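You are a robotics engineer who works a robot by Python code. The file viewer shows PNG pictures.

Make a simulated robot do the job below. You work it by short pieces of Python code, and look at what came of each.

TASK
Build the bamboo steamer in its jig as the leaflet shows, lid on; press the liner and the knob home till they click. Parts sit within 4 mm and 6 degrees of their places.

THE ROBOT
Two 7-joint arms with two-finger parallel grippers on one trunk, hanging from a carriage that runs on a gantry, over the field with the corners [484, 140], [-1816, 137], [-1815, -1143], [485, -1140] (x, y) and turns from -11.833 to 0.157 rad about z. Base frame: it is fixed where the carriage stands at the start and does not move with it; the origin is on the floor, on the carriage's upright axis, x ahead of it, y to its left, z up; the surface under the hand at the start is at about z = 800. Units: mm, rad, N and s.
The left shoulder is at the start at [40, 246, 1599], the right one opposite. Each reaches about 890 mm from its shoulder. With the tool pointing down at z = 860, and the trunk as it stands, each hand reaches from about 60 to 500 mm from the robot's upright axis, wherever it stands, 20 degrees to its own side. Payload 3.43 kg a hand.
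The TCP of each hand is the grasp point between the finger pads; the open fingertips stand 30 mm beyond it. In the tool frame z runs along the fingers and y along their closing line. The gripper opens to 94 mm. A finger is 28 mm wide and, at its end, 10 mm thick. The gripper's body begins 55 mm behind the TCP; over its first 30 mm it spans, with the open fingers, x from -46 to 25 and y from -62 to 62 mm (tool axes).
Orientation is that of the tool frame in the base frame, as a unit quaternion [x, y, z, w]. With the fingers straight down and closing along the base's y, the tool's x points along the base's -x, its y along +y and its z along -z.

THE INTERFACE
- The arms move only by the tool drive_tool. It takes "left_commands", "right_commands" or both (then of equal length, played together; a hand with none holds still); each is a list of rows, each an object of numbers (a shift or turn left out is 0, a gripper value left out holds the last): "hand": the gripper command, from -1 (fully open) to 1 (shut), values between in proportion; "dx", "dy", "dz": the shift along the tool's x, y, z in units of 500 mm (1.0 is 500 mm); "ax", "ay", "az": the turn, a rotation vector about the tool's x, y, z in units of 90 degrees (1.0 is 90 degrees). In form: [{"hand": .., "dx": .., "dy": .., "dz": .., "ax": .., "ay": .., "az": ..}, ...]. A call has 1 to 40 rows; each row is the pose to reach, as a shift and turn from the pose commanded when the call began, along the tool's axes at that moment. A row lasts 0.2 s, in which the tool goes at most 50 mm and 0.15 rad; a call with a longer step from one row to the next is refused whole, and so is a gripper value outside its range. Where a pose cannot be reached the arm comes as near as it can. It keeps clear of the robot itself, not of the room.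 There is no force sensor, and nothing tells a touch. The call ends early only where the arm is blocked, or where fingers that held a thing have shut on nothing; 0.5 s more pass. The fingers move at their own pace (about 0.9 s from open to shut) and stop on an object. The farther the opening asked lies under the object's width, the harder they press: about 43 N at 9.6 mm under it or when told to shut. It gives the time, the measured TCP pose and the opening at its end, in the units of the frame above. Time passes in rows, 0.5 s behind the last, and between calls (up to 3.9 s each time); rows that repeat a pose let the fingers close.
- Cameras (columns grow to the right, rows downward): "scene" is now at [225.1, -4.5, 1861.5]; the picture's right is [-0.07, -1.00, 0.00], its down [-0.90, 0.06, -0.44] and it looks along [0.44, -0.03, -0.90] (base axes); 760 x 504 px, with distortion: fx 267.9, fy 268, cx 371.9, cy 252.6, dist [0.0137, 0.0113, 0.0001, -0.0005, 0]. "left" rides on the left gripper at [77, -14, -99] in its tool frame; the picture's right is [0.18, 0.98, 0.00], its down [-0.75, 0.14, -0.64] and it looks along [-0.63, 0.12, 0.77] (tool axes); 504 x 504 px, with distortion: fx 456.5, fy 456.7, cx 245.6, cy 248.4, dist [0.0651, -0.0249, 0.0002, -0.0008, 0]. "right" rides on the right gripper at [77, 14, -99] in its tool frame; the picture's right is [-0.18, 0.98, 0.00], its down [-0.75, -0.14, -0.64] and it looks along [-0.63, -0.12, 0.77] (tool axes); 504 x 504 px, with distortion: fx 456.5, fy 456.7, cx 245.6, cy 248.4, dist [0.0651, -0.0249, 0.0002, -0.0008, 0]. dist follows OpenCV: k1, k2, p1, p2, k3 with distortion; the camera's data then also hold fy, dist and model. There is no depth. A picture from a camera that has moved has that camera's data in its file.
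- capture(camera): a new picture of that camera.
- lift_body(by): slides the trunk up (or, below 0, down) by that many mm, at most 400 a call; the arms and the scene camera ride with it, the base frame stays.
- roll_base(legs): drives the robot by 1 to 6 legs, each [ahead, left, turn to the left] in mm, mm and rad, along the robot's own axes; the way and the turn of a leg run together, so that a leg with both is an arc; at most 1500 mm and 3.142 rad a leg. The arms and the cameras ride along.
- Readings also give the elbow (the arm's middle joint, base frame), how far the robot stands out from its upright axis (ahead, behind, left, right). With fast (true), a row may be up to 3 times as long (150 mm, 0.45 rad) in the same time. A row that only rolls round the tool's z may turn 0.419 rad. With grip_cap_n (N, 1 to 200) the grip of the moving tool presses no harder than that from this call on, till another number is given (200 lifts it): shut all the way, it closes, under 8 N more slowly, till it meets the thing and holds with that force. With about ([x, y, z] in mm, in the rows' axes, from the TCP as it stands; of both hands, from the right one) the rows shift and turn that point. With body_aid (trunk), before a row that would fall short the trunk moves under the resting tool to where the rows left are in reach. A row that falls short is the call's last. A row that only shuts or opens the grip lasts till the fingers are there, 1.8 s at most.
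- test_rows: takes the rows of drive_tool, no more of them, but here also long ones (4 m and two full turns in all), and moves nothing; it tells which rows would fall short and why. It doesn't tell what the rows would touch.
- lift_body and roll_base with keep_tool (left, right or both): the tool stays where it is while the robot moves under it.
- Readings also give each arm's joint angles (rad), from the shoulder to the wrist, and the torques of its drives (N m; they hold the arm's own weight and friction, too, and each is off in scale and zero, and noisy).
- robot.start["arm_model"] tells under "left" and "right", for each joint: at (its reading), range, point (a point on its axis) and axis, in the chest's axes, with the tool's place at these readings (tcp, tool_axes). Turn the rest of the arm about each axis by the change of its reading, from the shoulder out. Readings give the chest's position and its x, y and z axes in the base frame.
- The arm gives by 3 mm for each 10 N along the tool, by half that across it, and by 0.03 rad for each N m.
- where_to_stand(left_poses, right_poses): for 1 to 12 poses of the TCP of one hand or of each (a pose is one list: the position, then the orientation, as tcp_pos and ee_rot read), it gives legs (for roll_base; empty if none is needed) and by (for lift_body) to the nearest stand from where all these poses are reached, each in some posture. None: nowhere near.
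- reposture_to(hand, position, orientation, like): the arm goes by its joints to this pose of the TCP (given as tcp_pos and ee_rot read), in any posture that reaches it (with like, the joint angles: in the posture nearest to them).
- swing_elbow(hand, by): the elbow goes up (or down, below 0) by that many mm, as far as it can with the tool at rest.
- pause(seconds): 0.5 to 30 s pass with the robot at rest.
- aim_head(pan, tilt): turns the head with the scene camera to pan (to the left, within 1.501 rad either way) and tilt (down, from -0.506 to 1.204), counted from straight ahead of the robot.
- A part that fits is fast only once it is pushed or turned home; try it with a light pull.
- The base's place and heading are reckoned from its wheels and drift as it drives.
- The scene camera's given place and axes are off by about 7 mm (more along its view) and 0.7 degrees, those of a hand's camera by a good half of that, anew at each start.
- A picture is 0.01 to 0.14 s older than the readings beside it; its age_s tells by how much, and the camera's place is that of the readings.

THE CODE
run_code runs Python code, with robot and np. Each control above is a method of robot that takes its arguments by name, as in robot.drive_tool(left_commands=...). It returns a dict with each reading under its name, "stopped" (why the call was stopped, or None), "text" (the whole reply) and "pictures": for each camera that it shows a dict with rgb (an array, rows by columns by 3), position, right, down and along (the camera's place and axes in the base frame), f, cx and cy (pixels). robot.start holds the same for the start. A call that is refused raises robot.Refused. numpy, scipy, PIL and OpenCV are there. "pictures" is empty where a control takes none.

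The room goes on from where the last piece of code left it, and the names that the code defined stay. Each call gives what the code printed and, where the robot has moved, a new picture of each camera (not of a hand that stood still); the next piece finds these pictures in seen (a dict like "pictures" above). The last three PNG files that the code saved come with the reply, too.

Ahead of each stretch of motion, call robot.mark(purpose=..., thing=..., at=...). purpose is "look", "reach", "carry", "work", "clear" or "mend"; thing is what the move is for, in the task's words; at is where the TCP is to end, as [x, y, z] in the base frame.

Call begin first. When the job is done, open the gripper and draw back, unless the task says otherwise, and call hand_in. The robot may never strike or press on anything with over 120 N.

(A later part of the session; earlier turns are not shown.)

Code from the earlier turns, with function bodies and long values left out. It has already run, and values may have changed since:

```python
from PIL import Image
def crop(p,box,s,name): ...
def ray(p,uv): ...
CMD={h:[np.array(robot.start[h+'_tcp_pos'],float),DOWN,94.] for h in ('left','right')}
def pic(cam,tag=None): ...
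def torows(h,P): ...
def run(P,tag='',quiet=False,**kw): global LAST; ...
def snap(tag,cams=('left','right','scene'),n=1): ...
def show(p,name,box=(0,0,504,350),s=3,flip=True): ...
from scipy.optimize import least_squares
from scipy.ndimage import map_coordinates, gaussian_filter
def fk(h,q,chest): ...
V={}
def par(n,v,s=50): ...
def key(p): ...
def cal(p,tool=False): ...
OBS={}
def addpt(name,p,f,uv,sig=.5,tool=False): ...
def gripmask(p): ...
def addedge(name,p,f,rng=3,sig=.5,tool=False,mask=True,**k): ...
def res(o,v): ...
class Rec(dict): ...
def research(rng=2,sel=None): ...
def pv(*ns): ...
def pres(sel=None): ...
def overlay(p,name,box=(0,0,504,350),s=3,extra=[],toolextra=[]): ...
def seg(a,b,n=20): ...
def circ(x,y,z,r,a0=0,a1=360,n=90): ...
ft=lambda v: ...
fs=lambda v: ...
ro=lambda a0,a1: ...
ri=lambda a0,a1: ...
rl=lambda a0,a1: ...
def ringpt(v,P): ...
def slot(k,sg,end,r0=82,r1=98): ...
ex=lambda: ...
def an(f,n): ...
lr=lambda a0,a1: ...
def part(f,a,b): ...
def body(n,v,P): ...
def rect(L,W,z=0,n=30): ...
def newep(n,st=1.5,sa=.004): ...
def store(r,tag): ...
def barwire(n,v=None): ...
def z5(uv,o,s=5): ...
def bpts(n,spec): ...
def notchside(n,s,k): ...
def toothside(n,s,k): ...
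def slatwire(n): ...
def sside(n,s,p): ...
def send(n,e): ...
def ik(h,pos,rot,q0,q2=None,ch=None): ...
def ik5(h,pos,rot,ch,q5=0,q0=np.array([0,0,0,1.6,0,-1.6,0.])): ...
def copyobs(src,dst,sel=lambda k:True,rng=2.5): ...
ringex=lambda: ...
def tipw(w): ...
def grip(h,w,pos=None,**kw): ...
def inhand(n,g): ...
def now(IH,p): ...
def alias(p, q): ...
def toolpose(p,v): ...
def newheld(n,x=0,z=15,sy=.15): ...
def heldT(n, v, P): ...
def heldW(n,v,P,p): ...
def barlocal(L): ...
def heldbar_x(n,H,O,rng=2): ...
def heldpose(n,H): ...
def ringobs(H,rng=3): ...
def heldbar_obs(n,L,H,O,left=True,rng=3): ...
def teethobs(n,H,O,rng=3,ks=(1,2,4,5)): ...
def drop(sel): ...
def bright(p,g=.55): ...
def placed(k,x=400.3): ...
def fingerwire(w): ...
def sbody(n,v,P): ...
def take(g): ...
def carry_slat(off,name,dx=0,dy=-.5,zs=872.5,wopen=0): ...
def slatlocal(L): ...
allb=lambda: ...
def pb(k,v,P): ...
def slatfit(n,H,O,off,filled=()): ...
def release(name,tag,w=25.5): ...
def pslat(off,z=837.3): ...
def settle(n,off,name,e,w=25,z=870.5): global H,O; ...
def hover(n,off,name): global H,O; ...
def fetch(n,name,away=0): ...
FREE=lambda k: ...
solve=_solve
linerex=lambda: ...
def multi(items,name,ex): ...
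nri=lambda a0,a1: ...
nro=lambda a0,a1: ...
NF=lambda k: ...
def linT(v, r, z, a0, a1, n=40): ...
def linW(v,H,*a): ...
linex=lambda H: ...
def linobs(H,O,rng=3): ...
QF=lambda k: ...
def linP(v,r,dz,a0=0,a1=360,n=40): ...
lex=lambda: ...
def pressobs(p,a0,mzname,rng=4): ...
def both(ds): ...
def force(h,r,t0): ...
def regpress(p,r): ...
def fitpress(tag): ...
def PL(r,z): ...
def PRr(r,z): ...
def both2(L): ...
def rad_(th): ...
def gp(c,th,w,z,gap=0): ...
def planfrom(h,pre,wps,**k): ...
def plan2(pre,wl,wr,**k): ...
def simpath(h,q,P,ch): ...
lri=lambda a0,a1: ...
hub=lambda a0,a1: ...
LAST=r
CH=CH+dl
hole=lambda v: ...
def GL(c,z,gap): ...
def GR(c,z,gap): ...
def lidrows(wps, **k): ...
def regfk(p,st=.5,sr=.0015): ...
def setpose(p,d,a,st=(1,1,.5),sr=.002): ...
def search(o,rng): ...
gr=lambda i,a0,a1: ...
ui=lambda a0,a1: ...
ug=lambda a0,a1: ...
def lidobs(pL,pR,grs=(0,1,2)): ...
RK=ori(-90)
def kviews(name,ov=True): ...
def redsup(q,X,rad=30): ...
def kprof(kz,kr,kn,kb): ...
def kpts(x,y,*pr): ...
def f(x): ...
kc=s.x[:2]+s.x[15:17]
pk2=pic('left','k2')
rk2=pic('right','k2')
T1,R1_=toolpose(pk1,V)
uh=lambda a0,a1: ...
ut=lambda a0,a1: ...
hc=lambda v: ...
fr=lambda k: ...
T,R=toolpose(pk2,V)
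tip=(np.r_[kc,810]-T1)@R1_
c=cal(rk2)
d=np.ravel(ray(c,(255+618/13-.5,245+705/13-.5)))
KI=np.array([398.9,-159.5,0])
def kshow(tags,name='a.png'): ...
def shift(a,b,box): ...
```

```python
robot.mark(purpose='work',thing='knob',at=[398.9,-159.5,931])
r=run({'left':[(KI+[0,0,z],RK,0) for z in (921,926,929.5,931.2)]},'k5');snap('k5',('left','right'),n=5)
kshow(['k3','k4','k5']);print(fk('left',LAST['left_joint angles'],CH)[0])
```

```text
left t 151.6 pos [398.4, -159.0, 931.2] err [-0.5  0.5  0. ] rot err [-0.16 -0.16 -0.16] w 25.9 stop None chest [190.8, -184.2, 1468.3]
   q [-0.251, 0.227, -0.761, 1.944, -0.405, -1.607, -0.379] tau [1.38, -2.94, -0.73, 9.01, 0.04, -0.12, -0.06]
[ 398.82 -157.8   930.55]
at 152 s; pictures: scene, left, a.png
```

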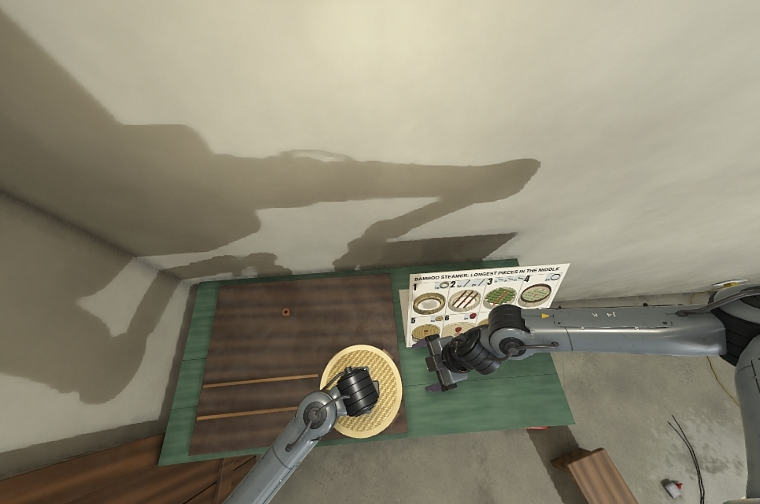

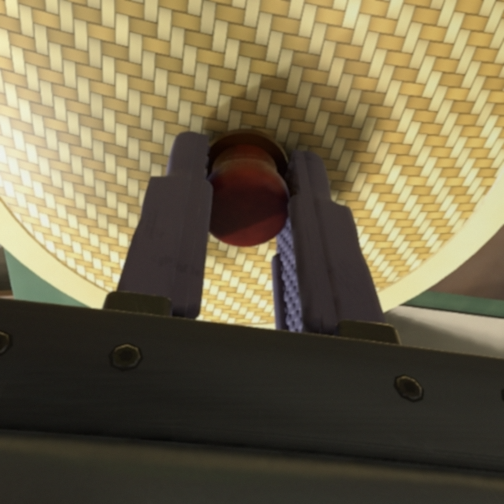

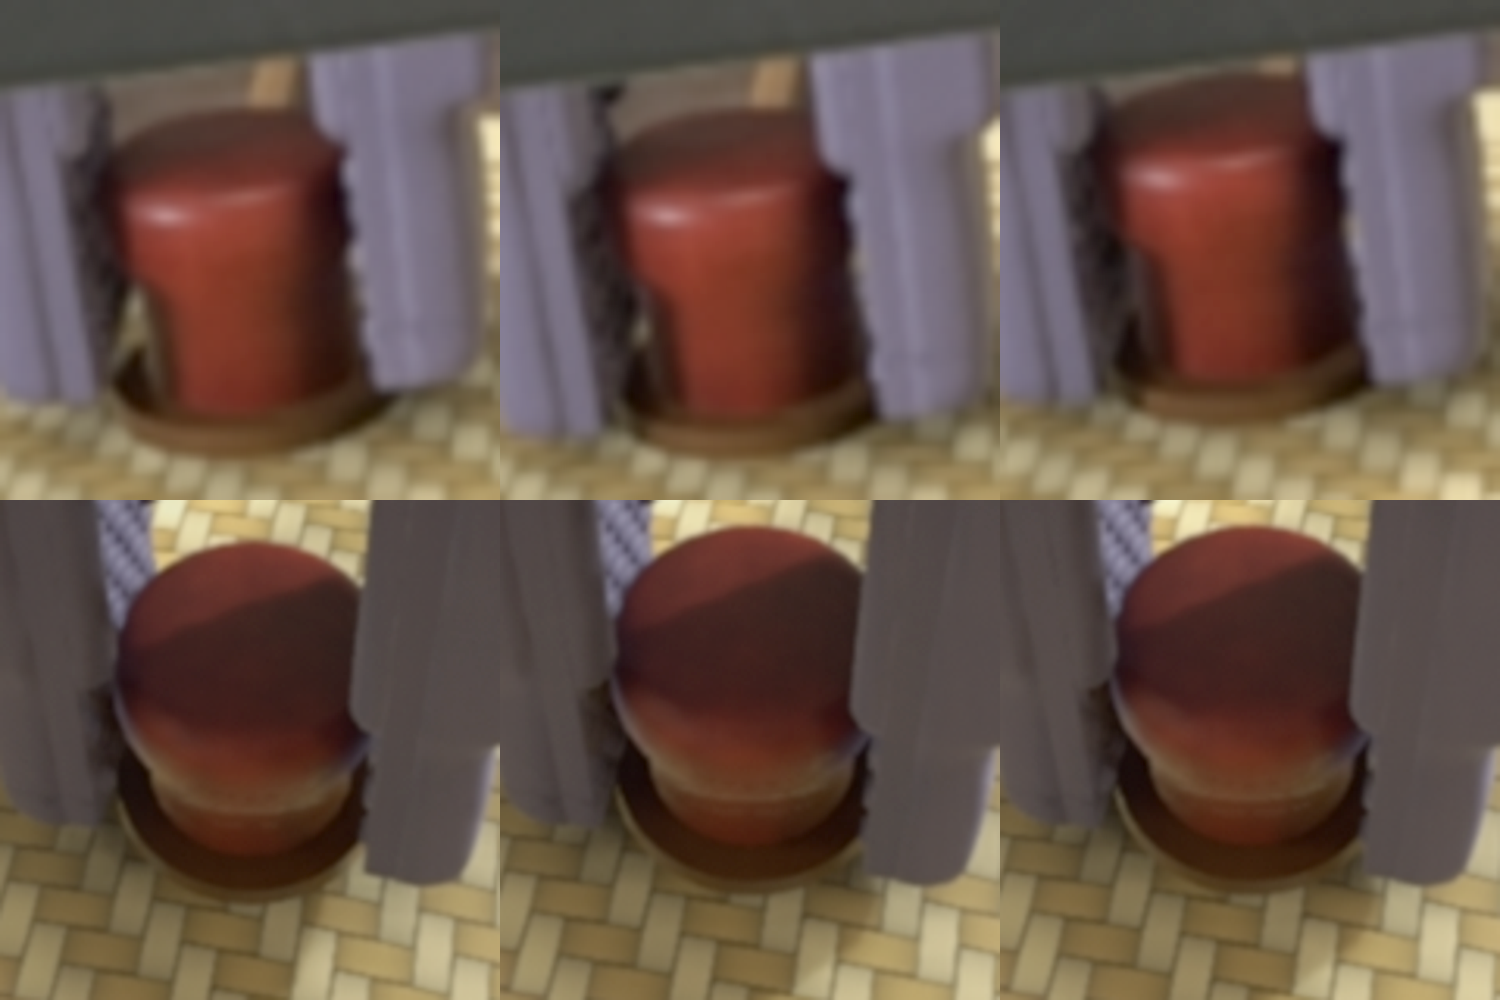

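```python
robot.mark(purpose='work',thing='lid',at=[398.9,-159.5,926.5])
run({'left':[(KI+[0,0,z],RK,0) for z in (927.5,923.5,922.5,926)]},'k6',quiet=True)
END=np.array([410,30,1020.])
robot.mark(purpose='clear',thing='knob',at=END.tolist())
Pk=planfrom('left',[(KI+[0,0,926],RK,60)],[(KI+[0,0,985],RK,94),(END,RK,94)],blend=30)
Pk=Pk[:1]+[(p,r,94) for p,r,w in Pk[1:]]
t=robot.test_rows(left_commands=torows('left',Pk))['text'];print(t,[p[0].round().tolist() for p in Pk]);assert 'every row' in t
r=run({'left':Pk},'f');snap('f',('left','right','scene'),n=5)
show(pic('right','f'),'a.png',box=(90,20,470,340),s=4)
crop(pic('scene','f'),(170,230,600,480),3,'b.png')
rf=pic('right','f');print('lid shift',shift(pic('right','k0'),rf,(200,160,380,240)),'ring/jig',shift(pic('right','k0'),rf,(130,45,400,100)),'knob',shift(pic('right','k4'),rf,(288,285,315,308)))
```

```text
every row is in reach [[399.0, -160.0, 926.0], [399.0, -159.0, 942.0], [399.0, -156.0, 977.0], [401.0, -121.0, 992.0], [403.0, -83.0, 999.0], [406.0, -44.0, 1006.0], [408.0, -6.0, 1013.0], [409.0, 20.0, 1018.0], [410.0, 30.0, 1020.0]]
left t 155.3 pos [410.6, 32.4, 1018.0] err [ 0.6  2.4 -2. ] rot err [-0.16 -0.16 -0.08] w 93.8 stop None chest [190.8, -184.1, 1468.4]
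   q [-0.653, -0.065, 0.002, 2.382, -0.297, -1.733, -1.321] tau [-2.53, -0.51, -1.18, 9.02, -0.01, 0.06, 0.04]
lid shift [0.12 0.11] ring/jig [ 0.8  -0.74] knob [1.15 0.87]
at 155 s; pictures: scene, left, a.png, b.png
```

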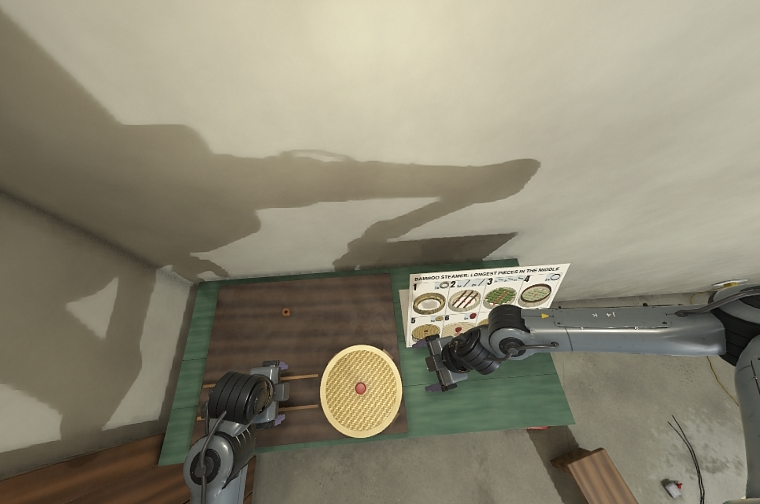

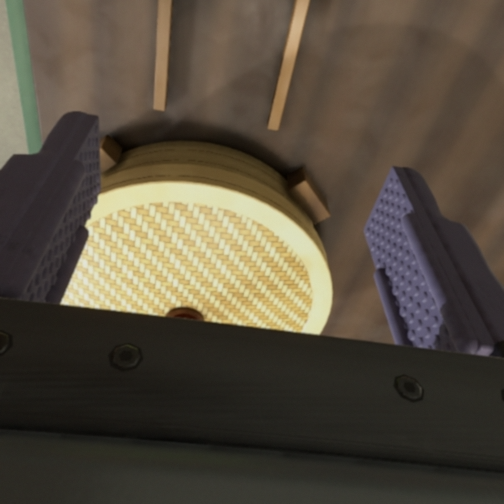

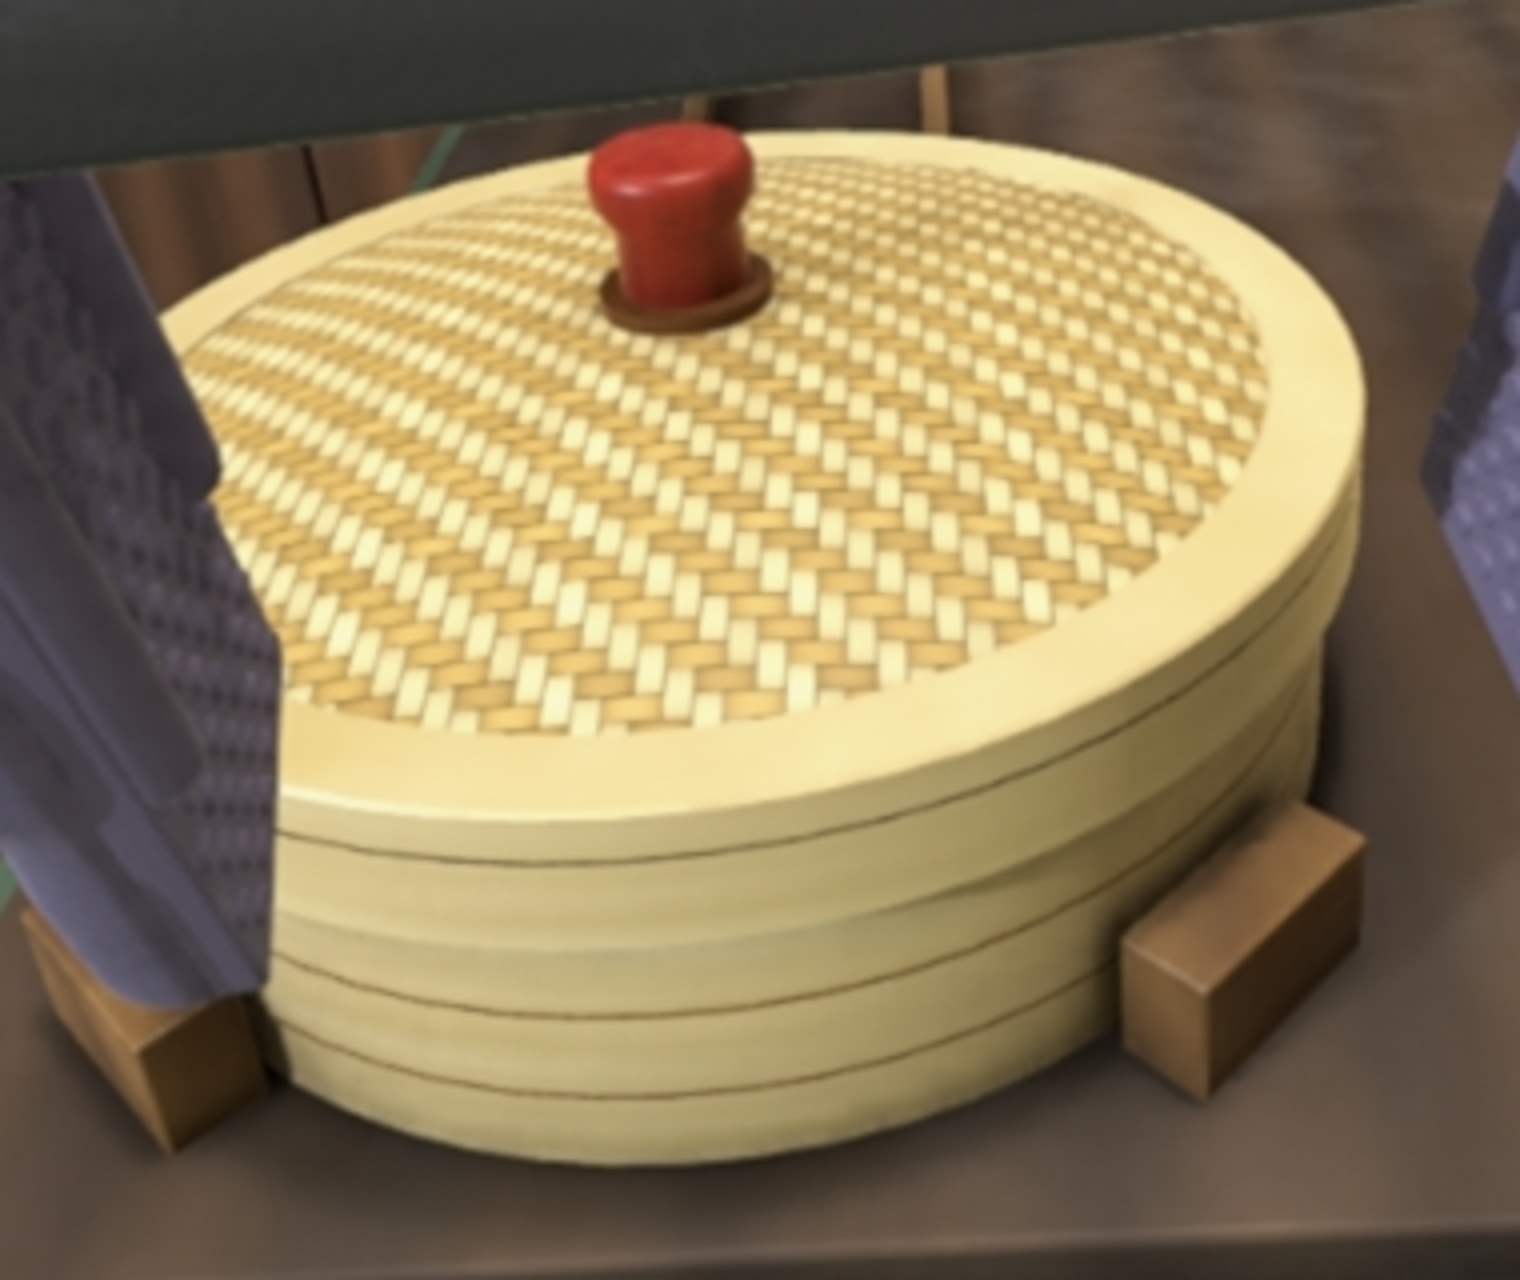

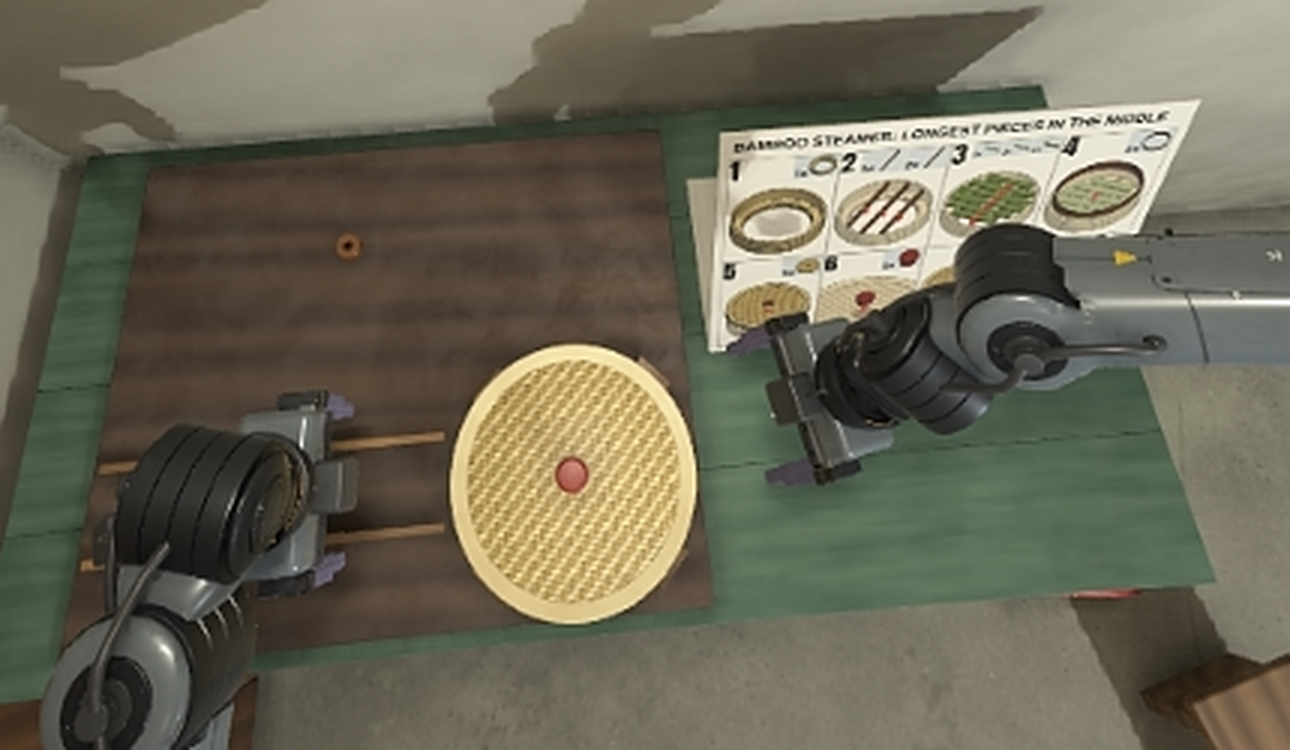

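```python
OBS.clear();lf=pic('left','f')
for p in (lf,rf):setpose(p,[0,0,0],[0,0,0],st=(1.2,1.2,.8),sr=.0015)
par('ux',400,3);par('uy',-158.5,3);par('uz',856.4,3)
addedge('t1',rf,ut(-15,60),rng=3,mask=False);addedge('ug',rf,ug(-115,-40),rng=3,line=True)
for i in(0,1):addedge('g%d'%i,rf,gr(i,-115,-60),rng=3,line=True);addedge('g%d'%i,lf,gr(i,62,118),rng=3,line=True)
addedge('t1',lf,ut(-20,120),rng=3,mask=False)
fr=lambda k:k in('ux','uy','uz') or k.startswith(('left_f_','right_f_'))
for i in range(3):solve(fr);research(2)
solve(fr);pv('ux','uy','uz','cx','cy');pres()
lidp=circ(V['ux'],V['uy'],877.5,113.5,0,360)
for h in CMD:
    tips=np.array([CMD[h][0]+CMD[h][1].apply([x,y,31]) for x in(-14,14) for y in(-57,-47,47,57)])
    print(h,'clear by',np.linalg.norm(tips[:,None]-lidp[None],axis=2).min().round())
```

```text
ux=399.75±0.29  uy=-157.36±0.16  uz=856.19±0.18  cx=399.97±0.00  cy=-158.51±0.00
right_f_t1 n90 0.02/0.04; right_f_ug n87 0.01/0.01; right_f_g0 n90 -0.00/0.00; left_f_g0 n82 0.00/0.00; right_f_g1 n90 -0.00/0.00; left_f_g1 n78 0.00/0.25; left_f_t1 n82 -0.01/0.07
left clear by 128.0
right clear by 80.0
at 155 s; pictures: none, as the robot has not moved
```

Request:
hand_in()

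```text
Handed in.
```

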